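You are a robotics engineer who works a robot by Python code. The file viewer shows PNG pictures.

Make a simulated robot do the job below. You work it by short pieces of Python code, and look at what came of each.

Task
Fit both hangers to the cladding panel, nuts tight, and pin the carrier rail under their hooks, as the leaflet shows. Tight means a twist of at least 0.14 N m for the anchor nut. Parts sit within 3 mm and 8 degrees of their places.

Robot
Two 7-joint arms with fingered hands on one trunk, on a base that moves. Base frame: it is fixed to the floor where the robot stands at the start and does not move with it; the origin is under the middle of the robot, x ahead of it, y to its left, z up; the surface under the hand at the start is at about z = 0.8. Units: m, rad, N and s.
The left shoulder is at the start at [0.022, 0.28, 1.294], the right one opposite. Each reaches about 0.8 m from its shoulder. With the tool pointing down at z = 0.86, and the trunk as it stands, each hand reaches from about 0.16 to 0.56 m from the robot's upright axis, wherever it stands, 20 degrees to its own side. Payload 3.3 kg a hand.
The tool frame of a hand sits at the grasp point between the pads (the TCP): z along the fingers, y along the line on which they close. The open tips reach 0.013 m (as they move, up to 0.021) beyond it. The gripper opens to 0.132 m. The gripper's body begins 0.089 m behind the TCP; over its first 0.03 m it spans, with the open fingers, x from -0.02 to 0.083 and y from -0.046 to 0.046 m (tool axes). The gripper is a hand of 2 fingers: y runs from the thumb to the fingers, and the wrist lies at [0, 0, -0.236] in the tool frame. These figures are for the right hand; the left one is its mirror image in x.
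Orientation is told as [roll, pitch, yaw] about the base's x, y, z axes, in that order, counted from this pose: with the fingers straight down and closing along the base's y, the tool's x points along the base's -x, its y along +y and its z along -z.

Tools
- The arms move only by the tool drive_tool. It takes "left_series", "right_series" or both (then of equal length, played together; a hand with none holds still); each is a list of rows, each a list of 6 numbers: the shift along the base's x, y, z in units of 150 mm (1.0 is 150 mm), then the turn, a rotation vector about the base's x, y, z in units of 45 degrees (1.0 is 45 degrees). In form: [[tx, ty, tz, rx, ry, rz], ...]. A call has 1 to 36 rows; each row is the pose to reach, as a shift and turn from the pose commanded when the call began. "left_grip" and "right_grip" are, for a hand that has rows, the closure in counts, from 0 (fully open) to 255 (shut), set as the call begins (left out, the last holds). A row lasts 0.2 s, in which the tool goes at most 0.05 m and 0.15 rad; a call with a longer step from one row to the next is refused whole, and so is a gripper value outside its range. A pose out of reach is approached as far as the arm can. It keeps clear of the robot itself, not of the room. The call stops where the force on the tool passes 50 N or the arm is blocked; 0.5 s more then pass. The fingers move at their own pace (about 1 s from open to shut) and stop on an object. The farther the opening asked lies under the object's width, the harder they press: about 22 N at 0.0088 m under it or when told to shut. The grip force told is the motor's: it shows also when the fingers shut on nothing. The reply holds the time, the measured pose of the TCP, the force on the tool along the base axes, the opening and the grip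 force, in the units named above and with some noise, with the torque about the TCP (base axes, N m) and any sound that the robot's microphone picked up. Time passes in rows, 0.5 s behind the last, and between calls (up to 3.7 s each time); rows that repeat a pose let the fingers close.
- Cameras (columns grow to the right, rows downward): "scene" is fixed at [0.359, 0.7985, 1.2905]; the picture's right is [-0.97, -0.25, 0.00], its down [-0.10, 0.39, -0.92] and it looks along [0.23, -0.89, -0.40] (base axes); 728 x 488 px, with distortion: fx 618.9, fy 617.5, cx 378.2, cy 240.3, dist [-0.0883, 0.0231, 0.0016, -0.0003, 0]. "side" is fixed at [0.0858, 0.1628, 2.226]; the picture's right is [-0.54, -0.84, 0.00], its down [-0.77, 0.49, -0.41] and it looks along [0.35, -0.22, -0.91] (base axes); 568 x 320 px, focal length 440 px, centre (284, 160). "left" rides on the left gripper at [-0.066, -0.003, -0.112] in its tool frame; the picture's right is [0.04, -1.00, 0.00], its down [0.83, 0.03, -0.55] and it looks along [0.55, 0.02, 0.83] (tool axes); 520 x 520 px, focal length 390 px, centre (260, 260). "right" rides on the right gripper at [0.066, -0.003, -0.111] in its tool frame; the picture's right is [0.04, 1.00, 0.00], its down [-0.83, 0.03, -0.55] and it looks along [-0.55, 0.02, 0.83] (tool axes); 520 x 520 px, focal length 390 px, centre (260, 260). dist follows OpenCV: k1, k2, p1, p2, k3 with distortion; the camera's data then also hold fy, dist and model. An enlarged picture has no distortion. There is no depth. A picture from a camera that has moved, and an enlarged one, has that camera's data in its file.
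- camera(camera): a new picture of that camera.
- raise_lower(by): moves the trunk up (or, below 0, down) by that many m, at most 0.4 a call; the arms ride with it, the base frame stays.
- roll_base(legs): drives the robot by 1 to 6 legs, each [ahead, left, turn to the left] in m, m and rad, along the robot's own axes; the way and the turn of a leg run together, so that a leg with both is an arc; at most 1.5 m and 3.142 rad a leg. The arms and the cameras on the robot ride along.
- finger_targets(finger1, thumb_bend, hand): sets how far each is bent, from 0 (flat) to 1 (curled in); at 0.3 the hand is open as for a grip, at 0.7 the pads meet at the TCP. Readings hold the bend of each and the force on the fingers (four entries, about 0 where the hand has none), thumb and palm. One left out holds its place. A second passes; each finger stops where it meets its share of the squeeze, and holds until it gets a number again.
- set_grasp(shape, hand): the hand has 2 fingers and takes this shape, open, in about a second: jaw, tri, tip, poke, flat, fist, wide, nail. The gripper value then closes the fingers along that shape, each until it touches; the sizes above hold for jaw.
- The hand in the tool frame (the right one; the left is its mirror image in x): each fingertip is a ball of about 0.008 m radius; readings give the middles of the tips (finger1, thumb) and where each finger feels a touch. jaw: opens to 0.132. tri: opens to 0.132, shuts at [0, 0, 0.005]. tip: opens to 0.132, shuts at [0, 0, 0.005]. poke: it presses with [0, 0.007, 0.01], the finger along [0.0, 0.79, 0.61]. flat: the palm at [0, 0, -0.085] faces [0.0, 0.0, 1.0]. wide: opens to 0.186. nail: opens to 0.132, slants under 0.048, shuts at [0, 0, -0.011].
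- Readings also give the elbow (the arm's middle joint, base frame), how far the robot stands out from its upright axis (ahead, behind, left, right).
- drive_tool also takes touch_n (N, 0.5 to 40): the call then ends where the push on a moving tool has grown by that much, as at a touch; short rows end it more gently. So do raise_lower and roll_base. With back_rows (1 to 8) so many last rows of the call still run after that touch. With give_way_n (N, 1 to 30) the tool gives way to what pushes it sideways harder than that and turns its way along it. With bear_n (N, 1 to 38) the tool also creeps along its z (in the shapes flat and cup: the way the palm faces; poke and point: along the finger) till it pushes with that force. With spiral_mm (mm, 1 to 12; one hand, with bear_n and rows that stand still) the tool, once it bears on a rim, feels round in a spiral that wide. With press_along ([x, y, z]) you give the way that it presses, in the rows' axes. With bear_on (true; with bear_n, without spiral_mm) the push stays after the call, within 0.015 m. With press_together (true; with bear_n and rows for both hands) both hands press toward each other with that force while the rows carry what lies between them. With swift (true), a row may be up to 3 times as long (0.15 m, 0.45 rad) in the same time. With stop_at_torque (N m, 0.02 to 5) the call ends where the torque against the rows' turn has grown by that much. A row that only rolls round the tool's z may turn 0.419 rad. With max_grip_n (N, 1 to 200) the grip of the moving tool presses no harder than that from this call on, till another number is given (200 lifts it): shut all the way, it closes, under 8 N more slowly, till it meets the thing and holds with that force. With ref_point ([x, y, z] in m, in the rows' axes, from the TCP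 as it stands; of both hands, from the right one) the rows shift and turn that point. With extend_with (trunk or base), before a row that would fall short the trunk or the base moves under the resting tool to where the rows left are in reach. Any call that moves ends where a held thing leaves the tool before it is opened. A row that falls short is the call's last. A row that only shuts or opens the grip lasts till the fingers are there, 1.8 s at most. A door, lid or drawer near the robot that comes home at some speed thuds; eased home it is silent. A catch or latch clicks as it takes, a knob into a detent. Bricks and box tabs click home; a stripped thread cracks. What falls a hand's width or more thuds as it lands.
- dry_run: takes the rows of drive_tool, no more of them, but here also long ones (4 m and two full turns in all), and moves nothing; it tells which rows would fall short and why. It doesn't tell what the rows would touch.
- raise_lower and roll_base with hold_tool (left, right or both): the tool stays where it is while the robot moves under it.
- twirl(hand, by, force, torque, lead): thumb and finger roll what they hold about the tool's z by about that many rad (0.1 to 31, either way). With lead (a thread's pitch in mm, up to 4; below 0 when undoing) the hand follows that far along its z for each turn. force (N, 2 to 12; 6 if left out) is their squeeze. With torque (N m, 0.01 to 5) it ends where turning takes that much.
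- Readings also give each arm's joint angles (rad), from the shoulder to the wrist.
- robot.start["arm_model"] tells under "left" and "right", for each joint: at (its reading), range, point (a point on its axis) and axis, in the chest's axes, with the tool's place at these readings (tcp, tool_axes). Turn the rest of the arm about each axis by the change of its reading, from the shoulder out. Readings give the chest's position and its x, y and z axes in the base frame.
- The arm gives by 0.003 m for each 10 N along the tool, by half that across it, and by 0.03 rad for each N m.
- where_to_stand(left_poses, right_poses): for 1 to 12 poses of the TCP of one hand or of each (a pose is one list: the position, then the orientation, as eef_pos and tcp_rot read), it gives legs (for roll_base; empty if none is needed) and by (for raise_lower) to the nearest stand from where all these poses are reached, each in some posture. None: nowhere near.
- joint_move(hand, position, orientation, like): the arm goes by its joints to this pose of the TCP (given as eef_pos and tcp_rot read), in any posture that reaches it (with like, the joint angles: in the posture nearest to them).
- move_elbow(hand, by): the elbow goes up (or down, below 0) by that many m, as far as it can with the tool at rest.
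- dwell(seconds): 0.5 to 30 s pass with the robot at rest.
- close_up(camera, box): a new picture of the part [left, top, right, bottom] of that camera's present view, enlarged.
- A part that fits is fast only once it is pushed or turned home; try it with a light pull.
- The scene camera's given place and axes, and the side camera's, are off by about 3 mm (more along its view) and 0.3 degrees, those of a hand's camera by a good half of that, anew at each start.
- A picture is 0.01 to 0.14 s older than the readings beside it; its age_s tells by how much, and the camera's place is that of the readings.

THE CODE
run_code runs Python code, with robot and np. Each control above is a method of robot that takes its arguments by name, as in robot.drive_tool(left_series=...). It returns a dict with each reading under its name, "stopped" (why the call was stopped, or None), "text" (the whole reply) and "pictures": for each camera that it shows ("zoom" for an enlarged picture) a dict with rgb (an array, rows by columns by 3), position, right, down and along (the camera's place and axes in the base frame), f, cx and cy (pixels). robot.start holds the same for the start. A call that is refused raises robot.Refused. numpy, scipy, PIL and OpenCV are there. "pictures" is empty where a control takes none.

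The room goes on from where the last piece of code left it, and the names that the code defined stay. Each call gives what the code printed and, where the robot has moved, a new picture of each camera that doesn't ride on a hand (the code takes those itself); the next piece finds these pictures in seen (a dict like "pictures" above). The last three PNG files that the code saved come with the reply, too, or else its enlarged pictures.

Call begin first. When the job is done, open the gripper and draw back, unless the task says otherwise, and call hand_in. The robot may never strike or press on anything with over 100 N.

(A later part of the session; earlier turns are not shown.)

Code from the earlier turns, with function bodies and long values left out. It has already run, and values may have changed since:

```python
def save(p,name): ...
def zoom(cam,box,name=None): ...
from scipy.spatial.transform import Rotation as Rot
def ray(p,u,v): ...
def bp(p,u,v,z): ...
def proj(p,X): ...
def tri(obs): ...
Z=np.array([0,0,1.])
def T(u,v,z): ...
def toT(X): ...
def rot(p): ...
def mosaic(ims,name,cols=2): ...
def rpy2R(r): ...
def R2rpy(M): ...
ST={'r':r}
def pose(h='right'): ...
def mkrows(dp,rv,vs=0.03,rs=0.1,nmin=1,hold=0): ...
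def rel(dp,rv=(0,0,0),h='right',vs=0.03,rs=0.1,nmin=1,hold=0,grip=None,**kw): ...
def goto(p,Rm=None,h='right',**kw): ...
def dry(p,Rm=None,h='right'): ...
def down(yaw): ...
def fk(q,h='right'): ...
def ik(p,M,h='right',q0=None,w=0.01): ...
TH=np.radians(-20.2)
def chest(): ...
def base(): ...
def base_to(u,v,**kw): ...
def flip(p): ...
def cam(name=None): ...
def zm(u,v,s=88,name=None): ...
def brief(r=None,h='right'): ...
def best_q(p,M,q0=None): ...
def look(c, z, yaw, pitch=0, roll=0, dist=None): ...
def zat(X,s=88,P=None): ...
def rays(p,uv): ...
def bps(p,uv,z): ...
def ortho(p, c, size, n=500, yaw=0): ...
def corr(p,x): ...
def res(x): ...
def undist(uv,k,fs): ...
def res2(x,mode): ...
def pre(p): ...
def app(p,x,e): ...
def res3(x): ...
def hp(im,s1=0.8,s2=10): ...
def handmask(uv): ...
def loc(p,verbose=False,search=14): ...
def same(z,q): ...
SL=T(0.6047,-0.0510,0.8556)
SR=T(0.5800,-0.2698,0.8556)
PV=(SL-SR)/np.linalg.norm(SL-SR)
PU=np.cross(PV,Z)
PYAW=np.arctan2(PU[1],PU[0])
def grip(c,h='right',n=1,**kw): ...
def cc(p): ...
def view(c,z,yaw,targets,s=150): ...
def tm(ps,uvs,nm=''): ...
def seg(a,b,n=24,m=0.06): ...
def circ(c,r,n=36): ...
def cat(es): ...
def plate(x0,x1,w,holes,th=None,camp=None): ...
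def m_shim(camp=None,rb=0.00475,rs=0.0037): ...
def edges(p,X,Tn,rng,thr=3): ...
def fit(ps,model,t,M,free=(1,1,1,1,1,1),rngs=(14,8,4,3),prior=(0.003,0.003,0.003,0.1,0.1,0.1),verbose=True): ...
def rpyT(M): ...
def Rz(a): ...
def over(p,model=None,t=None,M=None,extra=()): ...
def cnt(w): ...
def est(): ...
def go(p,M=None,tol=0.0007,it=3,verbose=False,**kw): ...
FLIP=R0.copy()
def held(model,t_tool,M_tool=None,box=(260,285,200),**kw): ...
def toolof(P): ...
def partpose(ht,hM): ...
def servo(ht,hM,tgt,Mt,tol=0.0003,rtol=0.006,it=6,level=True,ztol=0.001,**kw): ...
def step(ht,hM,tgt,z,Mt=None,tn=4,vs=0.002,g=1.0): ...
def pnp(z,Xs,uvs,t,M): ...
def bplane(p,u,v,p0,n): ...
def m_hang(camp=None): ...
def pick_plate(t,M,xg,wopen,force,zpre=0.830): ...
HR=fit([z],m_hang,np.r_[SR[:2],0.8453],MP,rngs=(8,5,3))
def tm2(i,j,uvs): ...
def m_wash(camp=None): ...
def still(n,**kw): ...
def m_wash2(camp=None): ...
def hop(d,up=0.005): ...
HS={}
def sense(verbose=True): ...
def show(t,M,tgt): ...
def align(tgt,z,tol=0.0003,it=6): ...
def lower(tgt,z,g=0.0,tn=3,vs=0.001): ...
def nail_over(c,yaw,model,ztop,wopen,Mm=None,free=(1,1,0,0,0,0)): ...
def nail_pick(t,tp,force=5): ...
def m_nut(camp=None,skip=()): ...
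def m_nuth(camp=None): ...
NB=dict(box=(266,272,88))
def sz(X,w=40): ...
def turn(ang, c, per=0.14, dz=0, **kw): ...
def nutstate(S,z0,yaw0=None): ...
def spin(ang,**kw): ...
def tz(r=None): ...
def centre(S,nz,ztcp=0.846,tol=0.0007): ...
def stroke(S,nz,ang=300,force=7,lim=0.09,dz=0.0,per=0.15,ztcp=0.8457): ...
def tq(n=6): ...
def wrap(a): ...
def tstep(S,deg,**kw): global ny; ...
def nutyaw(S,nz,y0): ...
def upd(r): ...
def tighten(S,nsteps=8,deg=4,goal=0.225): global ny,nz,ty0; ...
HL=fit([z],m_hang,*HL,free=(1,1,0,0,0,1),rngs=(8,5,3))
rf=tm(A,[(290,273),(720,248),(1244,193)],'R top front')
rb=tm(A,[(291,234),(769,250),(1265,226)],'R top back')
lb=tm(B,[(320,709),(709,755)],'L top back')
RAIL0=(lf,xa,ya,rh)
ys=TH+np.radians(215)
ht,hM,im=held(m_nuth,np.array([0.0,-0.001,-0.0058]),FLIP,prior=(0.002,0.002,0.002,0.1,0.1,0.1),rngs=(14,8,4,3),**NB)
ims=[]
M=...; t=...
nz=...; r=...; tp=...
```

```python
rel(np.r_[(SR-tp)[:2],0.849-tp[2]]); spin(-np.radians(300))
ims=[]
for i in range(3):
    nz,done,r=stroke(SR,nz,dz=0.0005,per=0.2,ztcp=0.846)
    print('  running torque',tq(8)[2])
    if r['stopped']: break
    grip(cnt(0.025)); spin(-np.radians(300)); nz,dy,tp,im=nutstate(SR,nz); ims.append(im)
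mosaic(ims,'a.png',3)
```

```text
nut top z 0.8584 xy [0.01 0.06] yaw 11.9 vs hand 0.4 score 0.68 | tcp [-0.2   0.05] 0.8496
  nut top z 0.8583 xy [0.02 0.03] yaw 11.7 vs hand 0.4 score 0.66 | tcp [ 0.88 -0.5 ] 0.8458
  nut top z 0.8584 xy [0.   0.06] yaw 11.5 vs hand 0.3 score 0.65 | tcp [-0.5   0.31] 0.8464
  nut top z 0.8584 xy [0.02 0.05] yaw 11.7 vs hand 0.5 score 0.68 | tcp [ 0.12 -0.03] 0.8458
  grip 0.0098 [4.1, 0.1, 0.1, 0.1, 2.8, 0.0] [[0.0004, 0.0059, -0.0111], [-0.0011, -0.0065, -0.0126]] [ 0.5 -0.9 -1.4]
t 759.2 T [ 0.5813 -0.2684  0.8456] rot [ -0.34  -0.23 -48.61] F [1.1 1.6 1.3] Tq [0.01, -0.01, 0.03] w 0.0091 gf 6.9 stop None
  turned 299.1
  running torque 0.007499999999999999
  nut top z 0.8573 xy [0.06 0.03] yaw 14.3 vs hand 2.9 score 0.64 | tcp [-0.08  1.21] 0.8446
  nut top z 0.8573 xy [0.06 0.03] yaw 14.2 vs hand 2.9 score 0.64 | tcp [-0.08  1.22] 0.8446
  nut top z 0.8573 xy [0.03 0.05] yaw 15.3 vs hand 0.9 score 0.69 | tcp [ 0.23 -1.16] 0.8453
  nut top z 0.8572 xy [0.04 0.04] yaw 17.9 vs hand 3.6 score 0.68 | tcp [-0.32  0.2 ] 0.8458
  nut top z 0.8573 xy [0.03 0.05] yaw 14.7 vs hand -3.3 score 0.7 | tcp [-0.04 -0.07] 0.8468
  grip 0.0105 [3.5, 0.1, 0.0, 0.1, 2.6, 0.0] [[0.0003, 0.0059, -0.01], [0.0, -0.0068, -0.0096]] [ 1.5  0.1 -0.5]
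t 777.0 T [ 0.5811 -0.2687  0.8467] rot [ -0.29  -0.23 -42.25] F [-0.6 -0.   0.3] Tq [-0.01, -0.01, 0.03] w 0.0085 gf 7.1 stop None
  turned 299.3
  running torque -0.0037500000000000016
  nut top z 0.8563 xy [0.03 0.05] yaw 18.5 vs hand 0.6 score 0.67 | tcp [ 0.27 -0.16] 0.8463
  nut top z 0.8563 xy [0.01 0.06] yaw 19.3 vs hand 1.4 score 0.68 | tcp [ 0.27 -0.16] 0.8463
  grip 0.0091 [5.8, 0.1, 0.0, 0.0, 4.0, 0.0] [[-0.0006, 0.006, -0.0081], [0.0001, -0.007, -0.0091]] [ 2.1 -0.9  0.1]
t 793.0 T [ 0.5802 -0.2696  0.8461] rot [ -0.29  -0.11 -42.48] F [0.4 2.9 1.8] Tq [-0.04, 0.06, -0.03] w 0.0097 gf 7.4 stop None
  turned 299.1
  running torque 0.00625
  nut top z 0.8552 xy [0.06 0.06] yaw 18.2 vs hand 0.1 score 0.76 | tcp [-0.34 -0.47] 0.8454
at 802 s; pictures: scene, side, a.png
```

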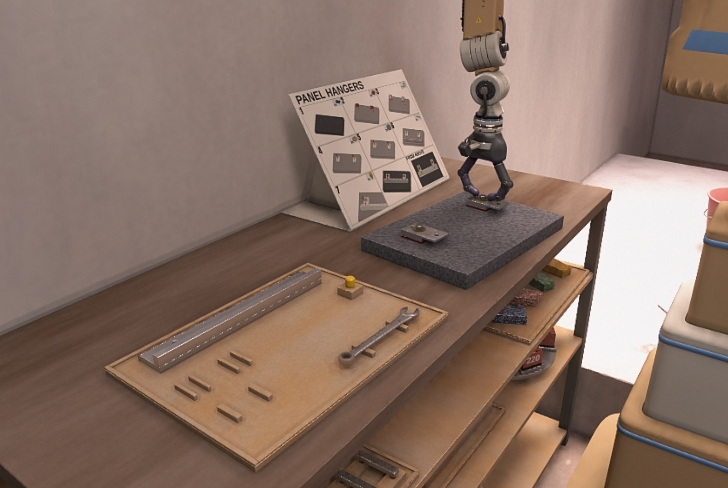

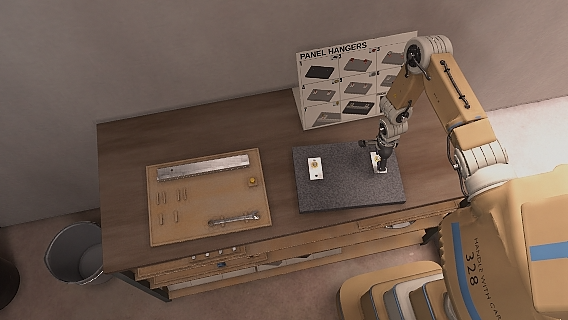

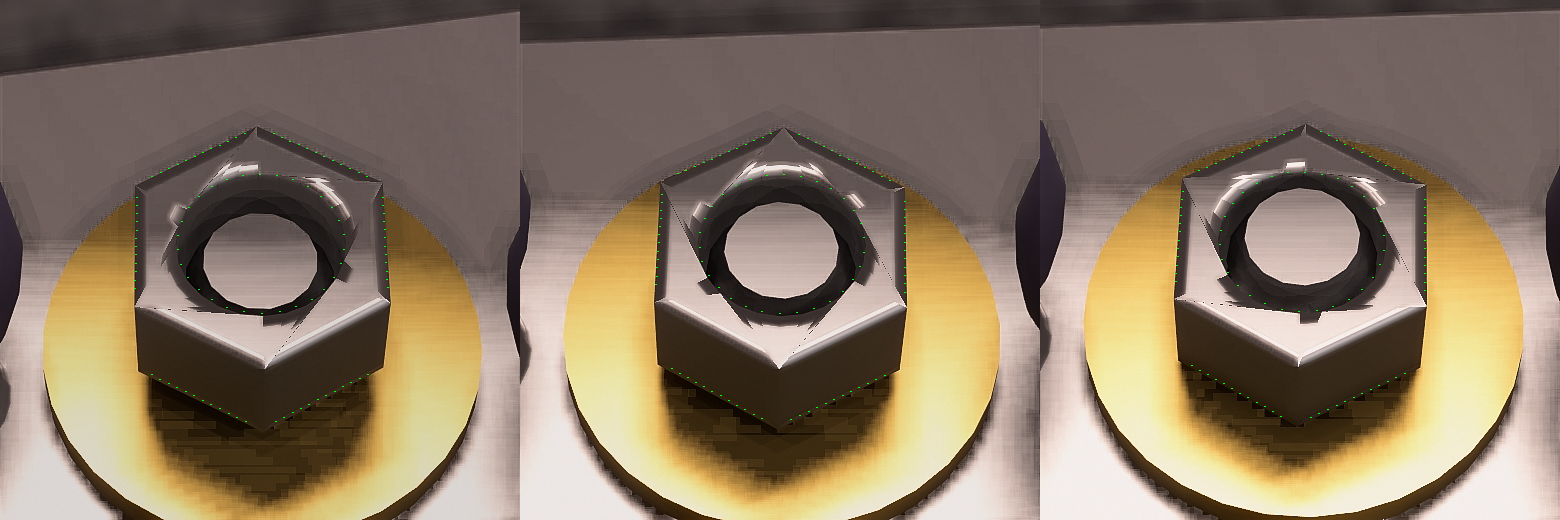

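```python
nz,im=centre(SR,nz,0.8454)
r=grip(255,max_grip_n=22); r=still(3); print(r['right_finger forces'],r['right_touch'])
ny,ty0,im=nutyaw(SR,nz,TH+np.radians(18)); ny0=ny
def tbig(S,deg):
    global ny
    n=int(np.ceil(deg/5)); r=upd(robot.drive_tool(right_series=[[0,0,0,0,0,float(-np.radians(deg)*k/n/(np.pi/4))] for k in range(1,n+1)]))
    m=tq(5); ny,ty,im=nutyaw(S,nz,ny-np.radians(deg)*0.95)
    print('hand',np.degrees((ty0-ty)%(2*np.pi)).round(1),'nut',np.degrees(ny0-ny).round(1),'Tz',m[2].round(3),'F',m[3:].round(1),'w',ST['r']['right_width'],r['stopped'])
    return m[2],im
ims=[]
for deg in [60,30]+[15]*9:
    nz-=0.00125*deg/360
    m,im=tbig(SR,deg); ims.append(im)
    if m>0.145: break
mosaic(ims[-3:],'a.png',3)
```

```text
nut top z 0.8552 xy [-0.01  0.07] yaw 19.3 vs hand 1.2 score 0.78 | tcp [-0.34 -0.47] 0.8454
[17.5, 0.1, 0.1, 0.1, 16.3, 0.0] [[-0.0015, 0.0074, -0.0054], [0.0012, -0.0061, -0.0058]]
hand 59.9 nut 60.3 Tz 0.002 F [-2.   1.1  1.7] w 0.0077 None
hand 90.0 nut 90.5 Tz -0.002 F [-1.8  0.   4.3] w 0.0076 None
hand 105.0 nut 105.6 Tz -0.016 F [-0.5 -1.6  2.3] w 0.0076 None
hand 119.8 nut 120.2 Tz -0.008 F [ 0.  -2.4  1.7] w 0.0076 None
hand 134.9 nut 135.3 Tz 0.024 F [-2.2  0.8  1.7] w 0.0075 None
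hand 149.9 nut 150.2 Tz 0.028 F [-1.9  2.3  1.3] w 0.0073 None
hand 165.1 nut 165.4 Tz 0.046 F [-1.8  2.3  1.8] w 0.0073 None
hand 179.8 nut 179.9 Tz 0.042 F [-1.7  1.8  1.1] w 0.0072 None
hand 195.0 nut 194.7 Tz 0.07 F [-2.4  2.2  1.4] w 0.0072 None
hand 209.8 nut 209.1 Tz 0.102 F [-1.7  1.7  3.7] w 0.0073 None
hand 224.8 nut 223.6 Tz 0.166 F [-1.8  2.2  4.2] w 0.0072 None
at 845 s; pictures: scene, side, a.png
```

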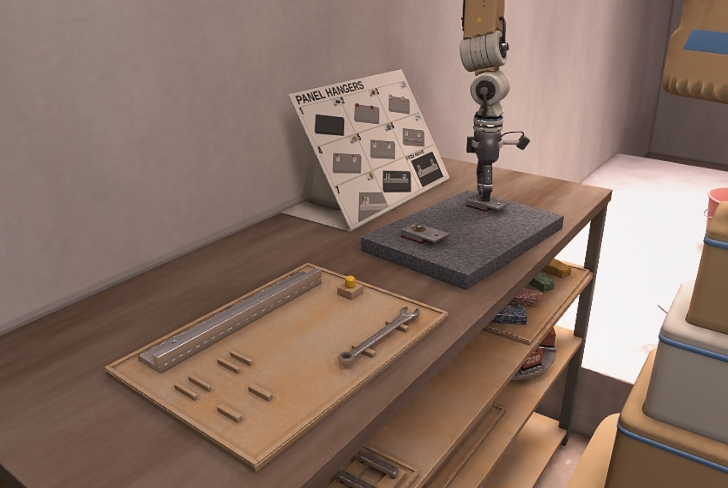

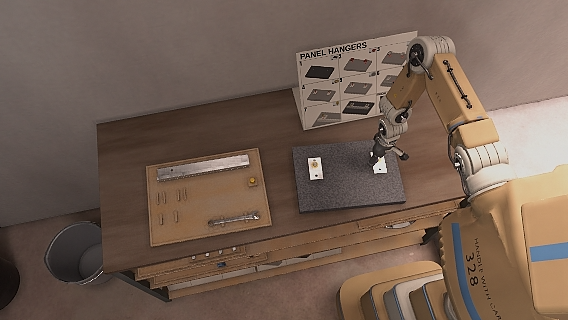

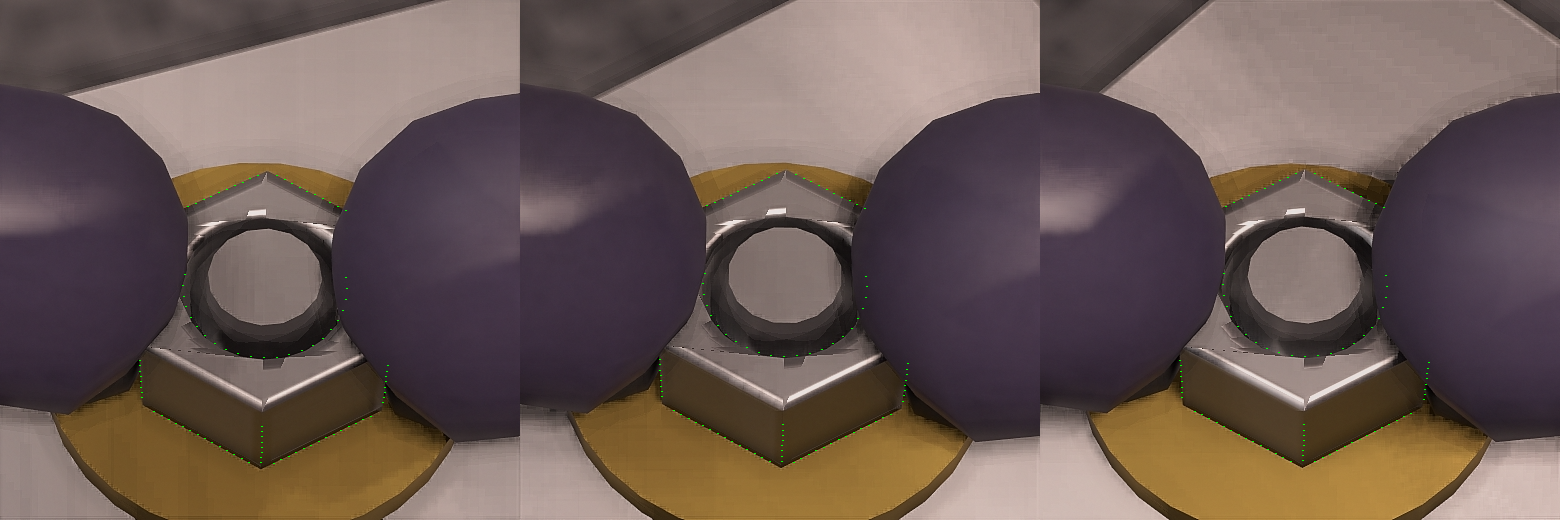

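```python
ms=[]
for i in range(12):
    m,im=tbig(SR,4); ms.append(m)
    lag=np.degrees((ty0-R2rpy(pose()[1])[2])%(2*np.pi)-(ny0-ny))
    if np.mean(ms[-2:])>0.225 or lag>12: break
print(ST['r']['right_touch'])
spin(-np.radians(4)); grip(cnt(0.022)); rel(Z*0.002)
ms=tighten(SR)
nz,dy,tp,im=nutstate(SR,nz); save({'rgb':im},'a.png')
```

```text
hand 228.8 nut 227.2 Tz 0.178 F [-2.1  2.5  1.1] w 0.0075 None
hand 232.7 nut 230.7 Tz 0.182 F [-1.9  1.6  0.9] w 0.0075 None
hand 236.7 nut 234.0 Tz 0.136 F [-0.3 -1.   1.4] w 0.0075 None
hand 240.4 nut 236.4 Tz 0.174 F [-0.1 -1.8  1.9] w 0.0072 None
hand 244.8 nut 238.8 Tz 0.196 F [-1.5  1.3  1.7] w 0.0073 None
hand 248.4 nut 240.8 Tz 0.192 F [ 0.2 -1.   2.5] w 0.0073 None
hand 252.6 nut 241.1 Tz 0.196 F [-1.  -0.2  4.7] w 0.0072 None
hand 256.6 nut 241.2 Tz 0.19 F [-0.2  0.2  4.8] w 0.0072 None
[[-0.0009, 0.0075, -0.0044], [0.0023, -0.0078, -0.0039]]
  nut top z 0.8545 xy [-0.07 -0.06] yaw 18.2 vs hand 13.3 score 0.9 | tcp [-0.11 -0.76] 0.8473
  nut top z 0.8544 xy [-0.08  0.01] yaw 18.2 vs hand -0.1 score 0.74 | tcp [0.35 0.24] 0.8456
[17.7, 0.0, 0.0, 0.0, 17.9, 0.1] [[-0.0002, 0.0061, -0.005], [0.0005, -0.0071, -0.0058]]
hand 3.7 nut 241.1 Tz 0.17 0.168 F [2.7 0.5 2.6] w 0.0079 22.3 None []
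hand 7.6 nut 241.3 Tz 0.22 0.2 F [ 0.7 -1.3  5. ] w 0.0079 21.9 None []
hand 11.8 nut 242.0 Tz 0.25 0.188 F [-0.1  0.5  4.8] w 0.0079 22.1 None []
hand 15.8 nut 242.1 Tz 0.18 0.184 F [ 0.9 -1.9  5.3] w 0.0079 21.5 None []
  nut top z 0.8545 xy [-0.07 -0.06] yaw 17.5 vs hand 11.2 score 0.9 | tcp [0.17 0.53] 0.8471
at 891 s; pictures: scene, side, a.png
```

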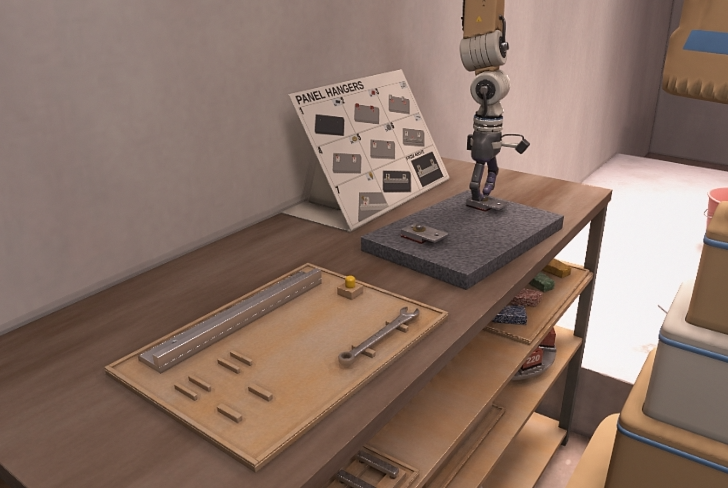

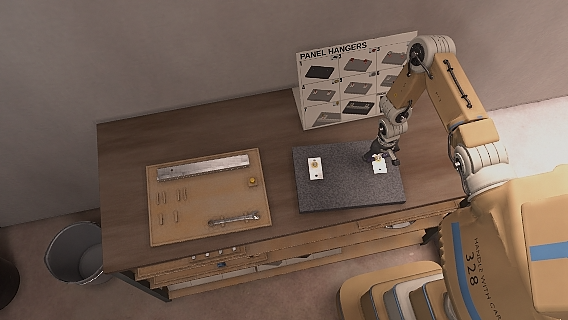

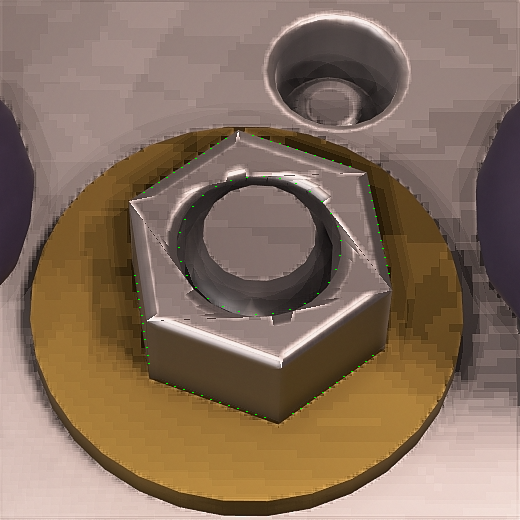

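```python
rel(Z*0.025,vs=0.01); upd(robot.set_grasp(shape='jaw',hand='right')); goto(np.r_[SR[:2],0.885]-PU*0.025,down(PYAW))
P=loc(cam()); uv=proj(P,np.r_[SR[:2],0.845]-PU*0.012); z=same(zm(uv[0],uv[1],240),P)
HR=fit([z],m_hang,*HR,free=(1,1,0,0,0,1),rngs=(8,5,3)); im0=over(z,m_hang,*HR)
lf,xa,ya,rh=RAIL0
rc=(lf+lb+rf+rb)/4-ya*0.0003; yr=np.arctan2(ya[1],ya[0]); print(toT(rc),np.degrees(yr-TH))
goto(T(0.6,-0.14,0.92),down(yr)); grip(cnt(0.028))
base_to(0.06,0.11)
go(np.r_[rc[:2],0.86],down(yr),tol=0.001); go(np.r_[rc[:2],0.839],down(yr)); brief()
r=rel(-Z*0.010,vs=0.001,touch_n=3); brief(r); print(toT(est()[0]),r.get('right_touch'))
P=cc(cam()); mosaic([im0,P['rgb'],sz(rc)[:,104:-104]],'a.png',3)
```

```text
fit n 197 med 0.51 inl 0.75 T [ 0.5804 -0.2699  0.8451] rpy [ 0.17 -0.82 -6.96]
[0.6718 0.327  0.8353] 88.21191683360557
base [ 0.0598  0.1071 90.4446] None
t 908.7 T [0.6712 0.3275 0.8372] rot [-0.17 -0.4  88.38] F [-0.8  0.2 -0.1] Tq [0.04, 0.0, 0.02] w 0.0251 gf 0.0 stop None
t 910.7 T [0.6713 0.3264 0.8331] rot [-0.17 -0.29 88.38] F [ 0.2 -1.   1.1] Tq [-0.01, -0.01, -0.01] w 0.0259 gf 0.1 stop stopped in row 7 (right hand): the force on the tool changed by as much as was asked; the commanded pose now lies on the row's line, as far along as the tool got
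    > stopped in row 7 (right hand): the force on the tool changed by as much as was asked; the commanded pose now lies on the row's line, as far along as the tool got
[0.6716 0.3259 0.834 ] None
at 911 s; pictures: scene, side, a.png
```

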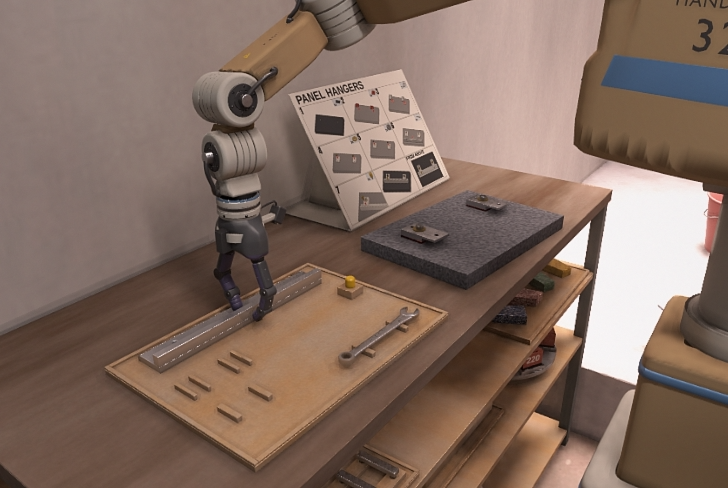

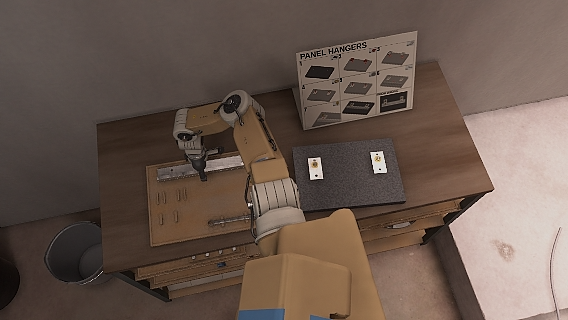

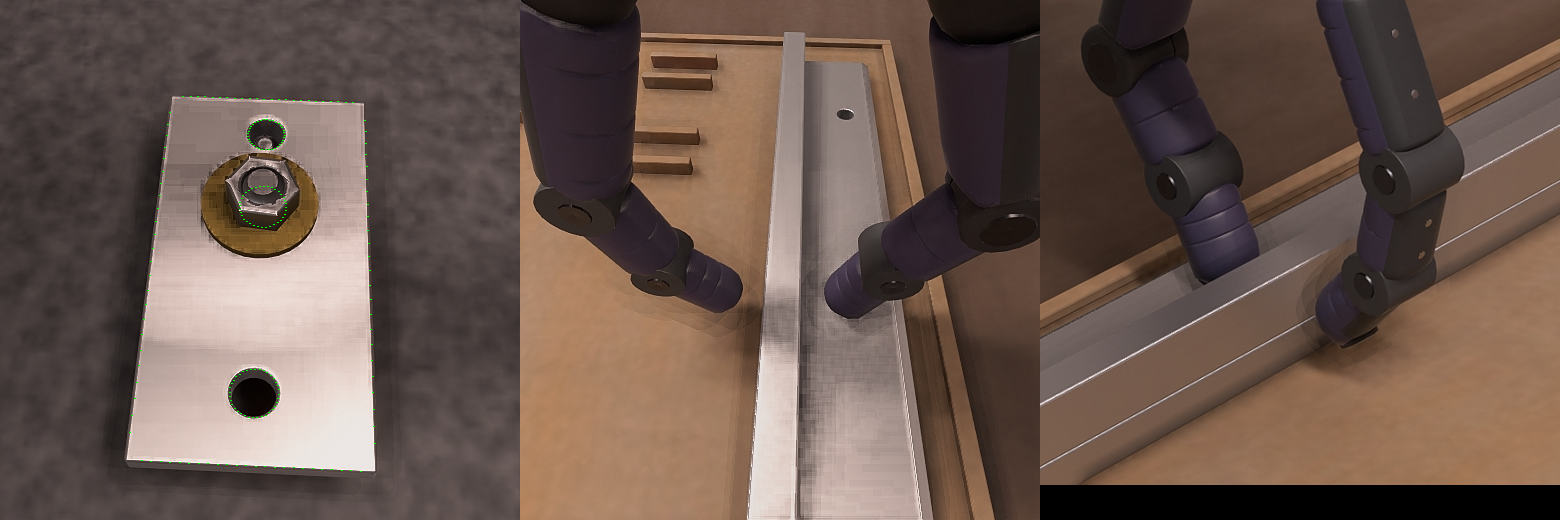

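```python
rel(ya*0.0007+Z*0.0008)
r=grip(255,max_grip_n=200); r=still(3); brief(r); print(r['right_finger forces'],r['right_touch'])
Pa=cc(cam()); sa=zoom('scene',[120,255,340,385])
r=rel(Z*0.007,vs=0.001,hold=3); brief(r); print(r['right_finger forces'],r['right_touch'],tq(4))
Pb=cc(cam()); sb=zoom('scene',[120,255,340,385])
mosaic([Pa['rgb'],Pb['rgb']],'a.png'); mosaic([sa['rgb'],sb['rgb']],'b.png')
```

```text
t 913.7 T [0.6724 0.329  0.8336] rot [-0.06 -0.29 88.38] F [ 0.9  0.  -0.7] Tq [0.0, 0.01, 0.02] w 0.0061 gf 22.3 stop None
[19.8, 0.0, 0.1, 0.0, 20.4, 0.1] [[0.0002, 0.0058, 0.0051], [0.0003, -0.0053, 0.0045]]
t 915.8 T [0.6709 0.3272 0.841 ] rot [ 0.   -0.4  88.44] F [-0.1 -0.6 -6. ] Tq [0.07, 0.08, 0.03] w 0.0061 gf 21.9 stop None
[19.9, 0.0, 0.0, 0.0, 20.1, 0.0] [[-0.0001, 0.0057, 0.0042], [-0.0009, -0.0066, 0.0043]] [ 0.035   0.075   0.     -0.0739  0.3457 -6.025 ]
at 918 s; pictures: scene, side, a.png, b.png
```

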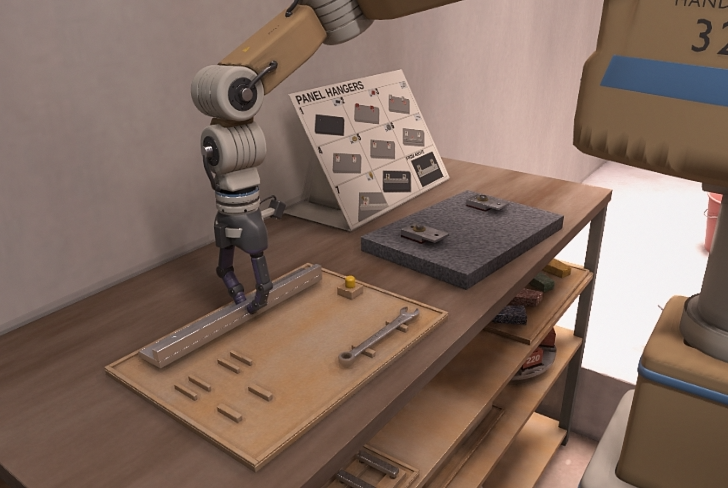

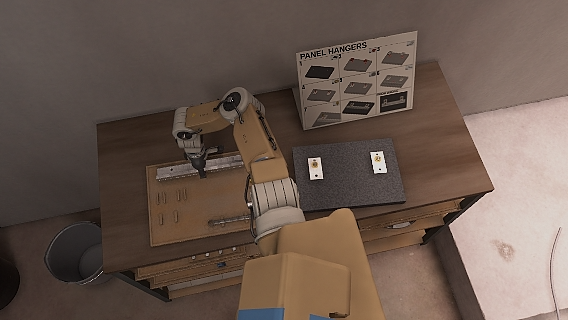

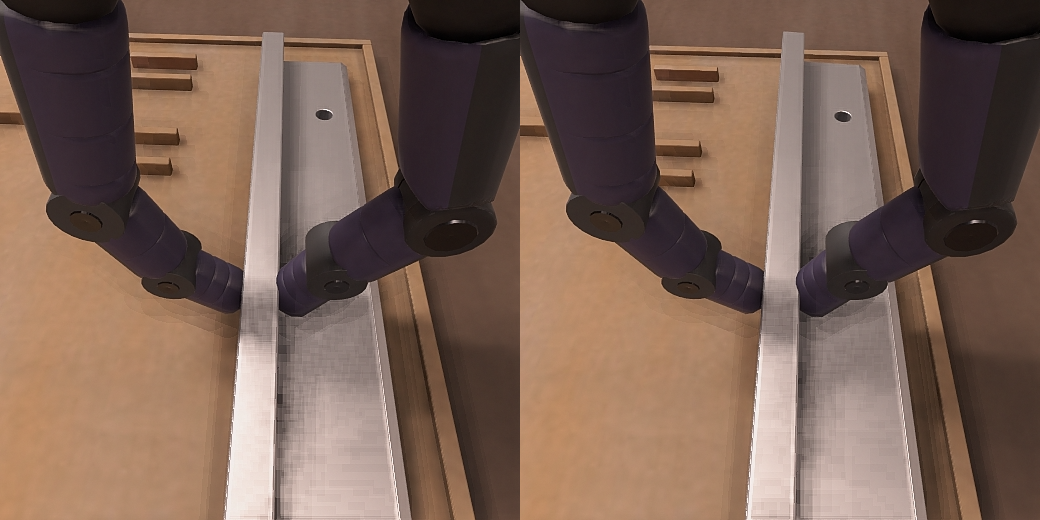

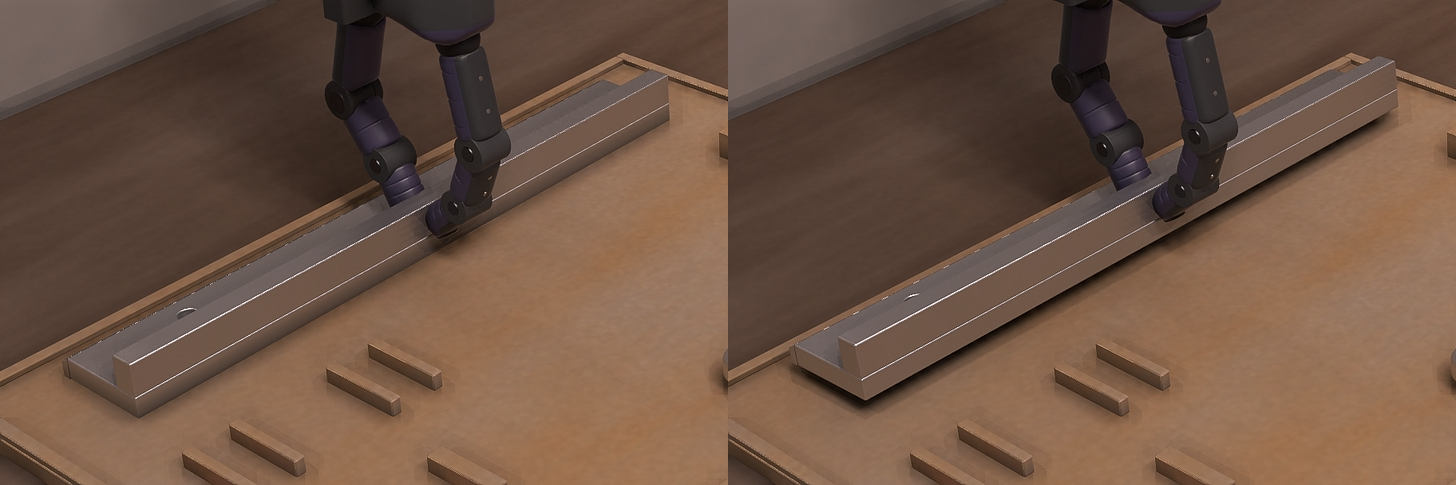

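```python
def m_rail(camp=None):
    es=[seg((-0.0332,0.0495,0.016),(-0.0332,-0.085,0.016),24,0.02),seg((-0.0332,-0.125,0.016),(-0.0332,-0.18,0.016),14,0.02),
        seg((-0.022,0.0495,0.016),(-0.022,-0.085,0.016),24,0.02),seg((-0.022,-0.125,0.016),(-0.022,-0.18,0.016),14,0.02),
        seg((-0.0332,0.0495,0.016),(-0.022,0.0495,0.016),10,0.15),seg((-0.018,0.0495,0),(0.0118,0.0495,0),16,0.05),
        seg((0.0163,0.0495,-0.0035),(0.0163,-0.05,-0.0035),16,0.02),seg((0.0163,-0.13,-0.0035),(0.0163,-0.18,-0.0035),12,0.02),circ((0,0,0),0.0046,30)]
    return cat(es)
def railfit(t,M,P=None,name=None,**kw):
    P=P or cc(cam()); uv=proj(P,t); z=same(zm(uv[0]-15,uv[1]-25,150),P)
    t,M=fit([P,z],m_rail,t,M,**{**dict(rngs=(10,6,3,2),prior=(0.003,0.003,0.003,0.05,0.05,0.05)),**kw})
    if name: mosaic([over(P,m_rail,t,M),over(z,m_rail,t,M)],name)
    return t,M
t,M=railfit(np.r_[rh[:2],0.819+0.005],Rz(yr-np.pi/2)@Rot.from_euler('y',3,degrees=True).as_matrix(),Pb)
tp,tR=toolof(Pb); ht=tR.T@(t-tp); hM=tR.T@M
r=rel(Z*0.065,vs=0.006); brief(r)
r=goto(T(0.54,0.30,0.905),down(PYAW+np.pi/2),vs=0.008,rs=0.02); brief(r)
P=cc(cam()); tp,tR=toolof(P); t,M=railfit(tp+tR@ht,tR@hM,P,'a.png'); ht=tR.T@(t-tp); hM=tR.T@M
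```

```text
fit n 261 med 0.35 inl 0.81 T [0.7018 0.4334 0.8273] rpy [ 0.08  2.03 -1.8 ]
t 920.5 T [0.672  0.3282 0.9061] rot [ 0.   -0.52 88.44] F [-0.8 -0.5 -5.9] Tq [0.02, 0.01, 0.03] w 0.0061 gf 21.9 stop None
t 925.0 T [0.5413 0.298  0.906 ] rot [ 0.   -0.11 83.63] F [-0.7 -0.8 -4.8] Tq [0.03, 0.09, -0.03] w 0.0061 gf 21.6 stop None
fit n 260 med 0.38 inl 0.75 T [0.5792 0.4014 0.8901] rpy [-0.35  3.13 -6.51]
at 925 s; pictures: scene, side, a.png
```

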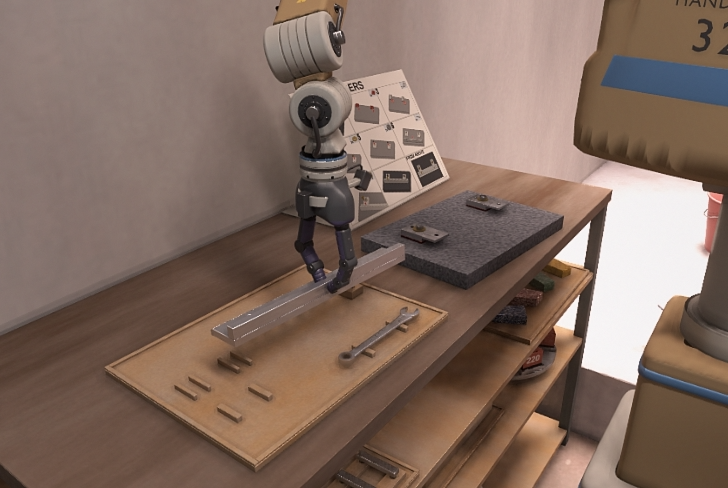

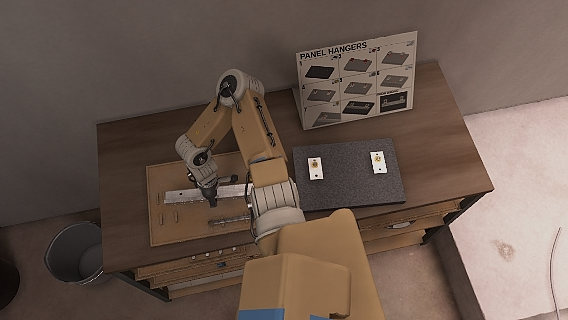

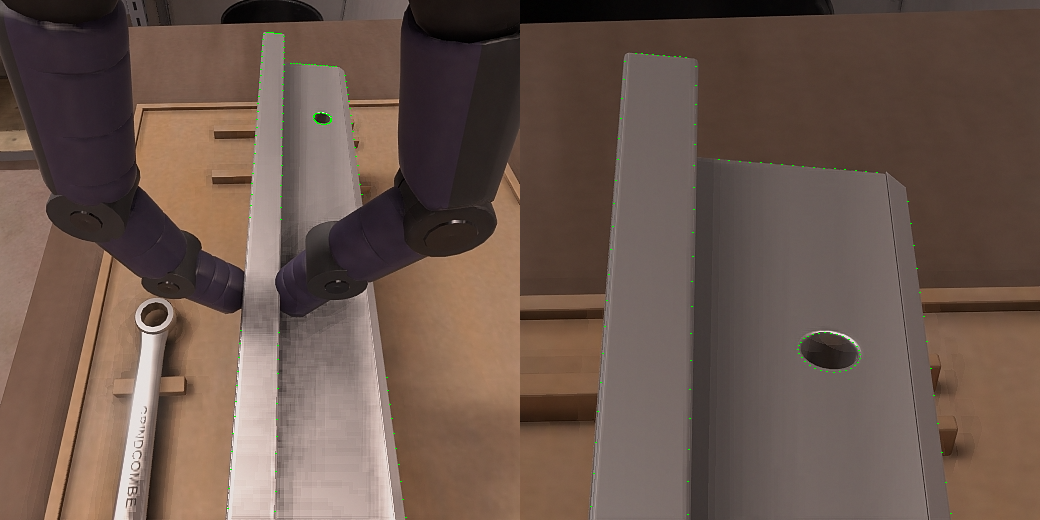

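```python
r=goto(T(0.495,0.32,0.915),down(PYAW+np.pi/2),vs=0.008,rs=0.02); brief(r)
base_to(0.05,-0.35,touch_n=12); brief()
hookL=HL[0]+Rz(np.arctan2(HL[1][1,0],HL[1][0,0]))@np.array([-0.039,0,0]); hookR=HR[0]+Rz(np.arctan2(HR[1][1,0],HR[1][0,0]))@np.array([-0.039,0,0])
def toP(X): d=X-SL; return np.array([d@PU*1000,d@PV*1000,X[2]*1000]).round(2)
print(toP(hookL),toP(hookR))
P=loc(cam(),True); tp,tR=toolof(P); t,M=railfit(tp+tR@ht,tR@hM,P,'a.png'); ht=tR.T@(t-tp); hM=tR.T@M; print(toP(t),ST['r']['right_joint angles'])
```

```text
t 926.9 T [0.4939 0.3219 0.9156] rot [-0.11 -0.11 83.63] F [-0.2  0.3 -6.7] Tq [0.06, 0.06, 0.01] w 0.0061 gf 22.5 stop None
base [ 0.0467 -0.3388 90.1009] None
t 936.1 T [ 0.4846 -0.1256  0.914 ] rot [-0.06 -0.23 83.45] F [-1.2  0.1 -6. ] Tq [0.04, 0.06, 0.02] w 0.0061 gf 21.9 stop None
[-39.44  -0.07 845.35] [ -38.63 -219.88  845.09]
loc n 107 e [-0.46  0.83 -0.19  0.43 -0.53  0.05] rms px 0.024
fit n 261 med 0.39 inl 0.84 T [ 0.5223 -0.0213  0.8992] rpy [-0.2   3.62 -6.77]
[-85.2   20.24 899.18] [0.209, 1.377, -0.555, 2.19, -1.395, -0.361, 0.78]
at 936 s; pictures: scene, side, a.png
```

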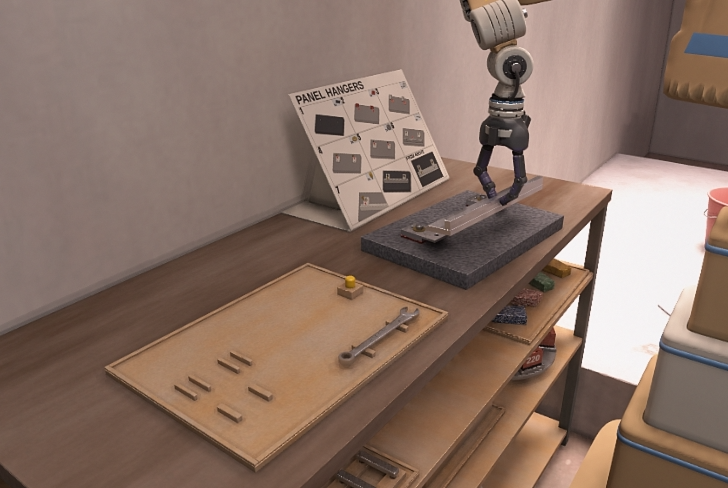

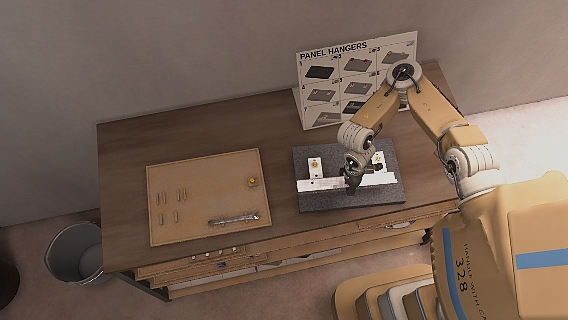

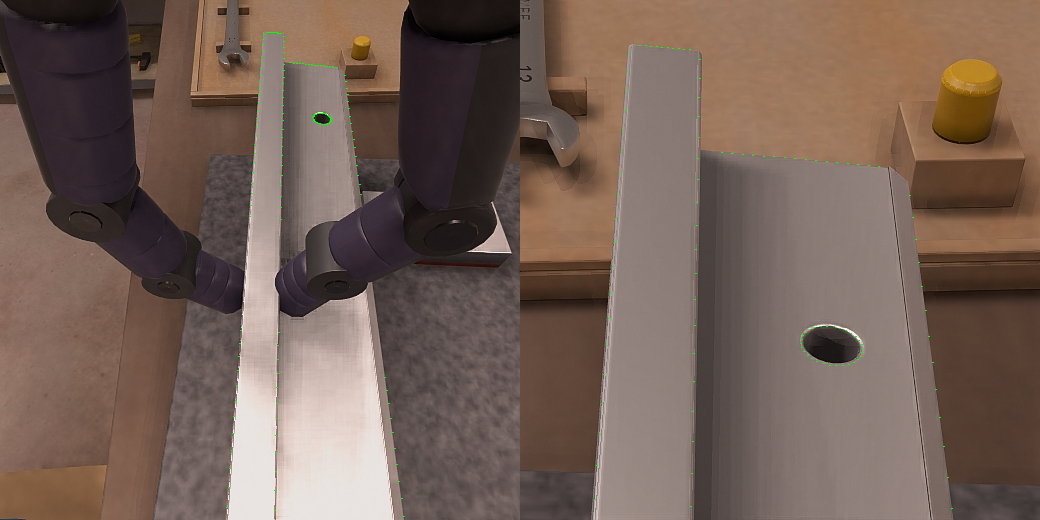

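```python
def fromP(x,y,z): return np.r_[(SL+PU*x/1000+PV*y/1000)[:2],z]
def railsense(name=None,flat=False):
    global ht,hM
    P=loc(cam()); tp,tR=toolof(P); t=tp+tR@ht; M=tR@hM
    if flat:
        t=np.r_[t[:2],0.8403]; M=Rz(np.arctan2(M[1,0],M[0,0]))
    t,M=railfit(t,M,P,name,verbose=False,**(dict(free=(1,1,0,0,0,1)) if flat else {})); ht=tR.T@(t-tp); hM=tR.T@M
    print('  hole',toP(t),'rpy',rpyT(M)-[0,0,round(np.degrees(PYAW-TH),2)],'F',toT(np.array(ST['r']['right_wrist_force'])).round(1),'' if P['ok'] else 'NOLOC'); return t,M,tp
for zt in (0.865,0.850):
    t,M,tp=railsense(); dy=wrap(PYAW-np.arctan2(M[1,0],M[0,0])); rv=Z*dy
    d=fromP(-82,0,zt)-t-(Rot.from_rotvec(rv).apply(t-tp)-(t-tp))
    r=rel(d,rv,vs=0.005,touch_n=4); brief(r)
t,M,tp=railsense('a.png')
save(zoom('scene',[370,170,570,290]),'b.png')
```

```text
hole [-85.2   20.23 899.19] rpy [-0.19  3.62 -0.32] F [-1.2  0.1 -6. ] 
t 938.1 T [ 0.4853 -0.1462  0.881 ] rot [-0.06 -0.11 83.57] F [-0.5 -1.2 -5.5] Tq [0.04, 0.08, -0.02] w 0.0061 gf 22.0 stop None
  hole [-80.95  -0.52 865.7 ] rpy [-0.13  3.6  -0.33] F [-0.5 -1.2 -5.5] 
t 939.3 T [ 0.4836 -0.1452  0.8634] rot [ 0.    0.17 84.03] F [-0.6  0.1 -6.1] Tq [0.06, 0.06, -0.01] w 0.0061 gf 21.8 stop None
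  hole [-83.76   0.41 848.3 ] rpy [-0.17  3.94  0.39] F [-0.6  0.1 -6.1]
at 939 s; pictures: scene, side, a.png, b.png
```

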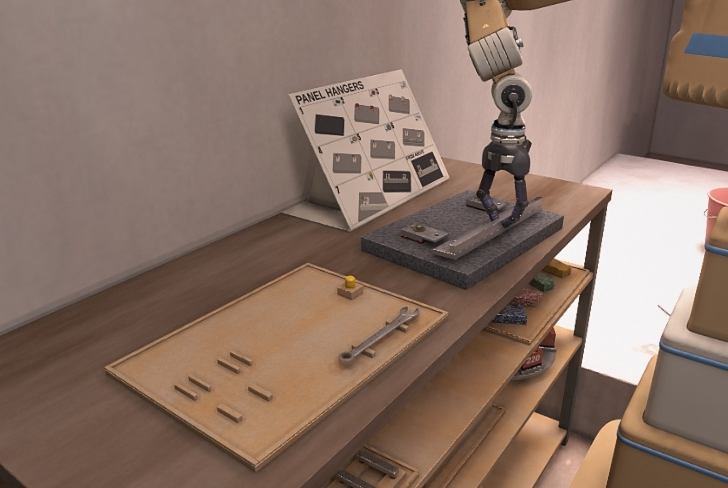

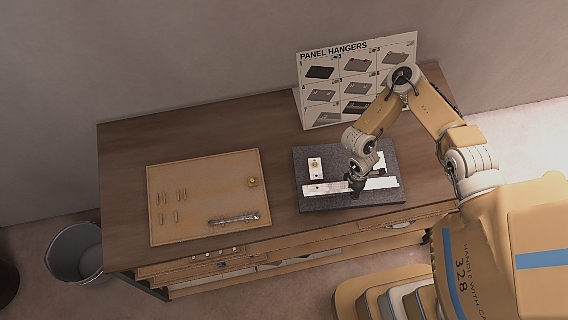

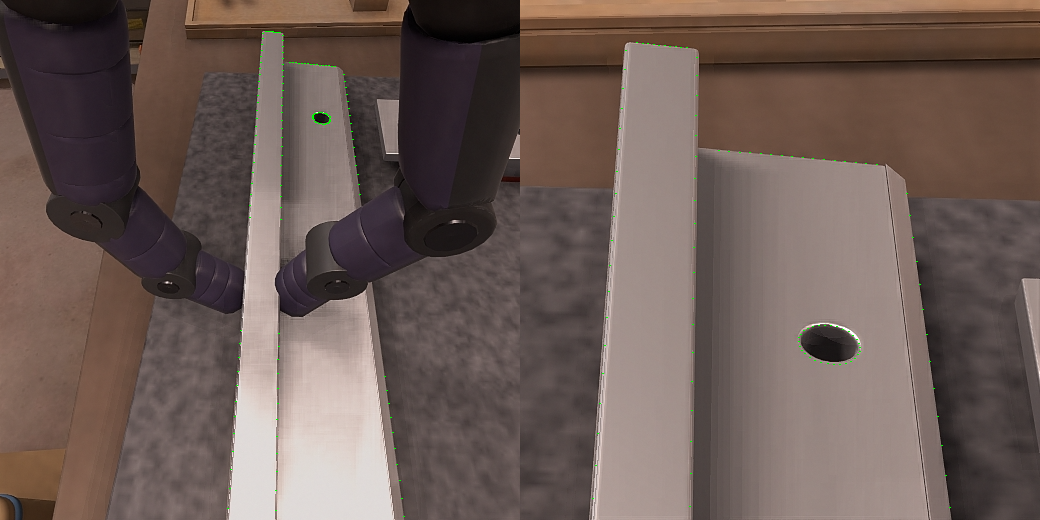

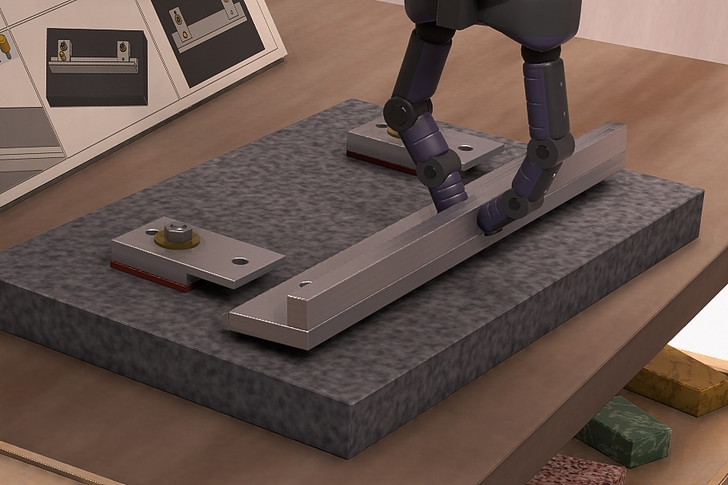

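```python
r=rel(-Z*0.014+PU*0.001,[0,0,-np.radians(0.2)],vs=0.001,touch_n=6.5); brief(r); print(tq(4))
t,M,tp=railsense('a.png')
for i in range(4):
    if tq(2)[5]>-0.5: break
    rel(-Z*0.0008); t,M,tp=railsense('a.png')
print(tq(4))
save(zoom('scene',[370,170,570,290]),'b.png')
```

```text
t 942.8 T [ 0.4854 -0.1453  0.8553] rot [-0.11 -0.11 83.91] F [ 0.4 -0.3 -3.4] Tq [0.0, 0.0, 0.02] w 0.0058 gf 21.9 stop stopped in row 15 (right hand): the force on the tool changed by as much as was asked; the commanded pose now lies on the row's line, as far along as the tool got
    > stopped in row 15 (right hand): the force on the tool changed by as much as was asked; the commanded pose now lies on the row's line, as far along as the tool got
[-0.01   -0.015  -0.0075  0.5184 -0.3953 -4.475 ]
  hole [-82.32   0.5  841.78] rpy [-0.03 -0.11  0.4 ] F [ 0.8 -0.1 -4.3] 
  hole [-82.37   0.48 841.74] rpy [-0.01 -0.29  0.43] F [ 0.8 -1.4 -2.1] 
  hole [-82.38   0.68 841.73] rpy [-0.03 -0.24  0.4 ] F [-0.1 -1.  -1.1] 
  hole [-82.36   0.57 841.8 ] rpy [-0.01 -0.29  0.4 ] F [ 0.2 -0.5  0.6] 
[-0.005  -0.005   0.      0.2313 -1.8595  1.125 ]
at 952 s; pictures: scene, side, a.png, b.png
```

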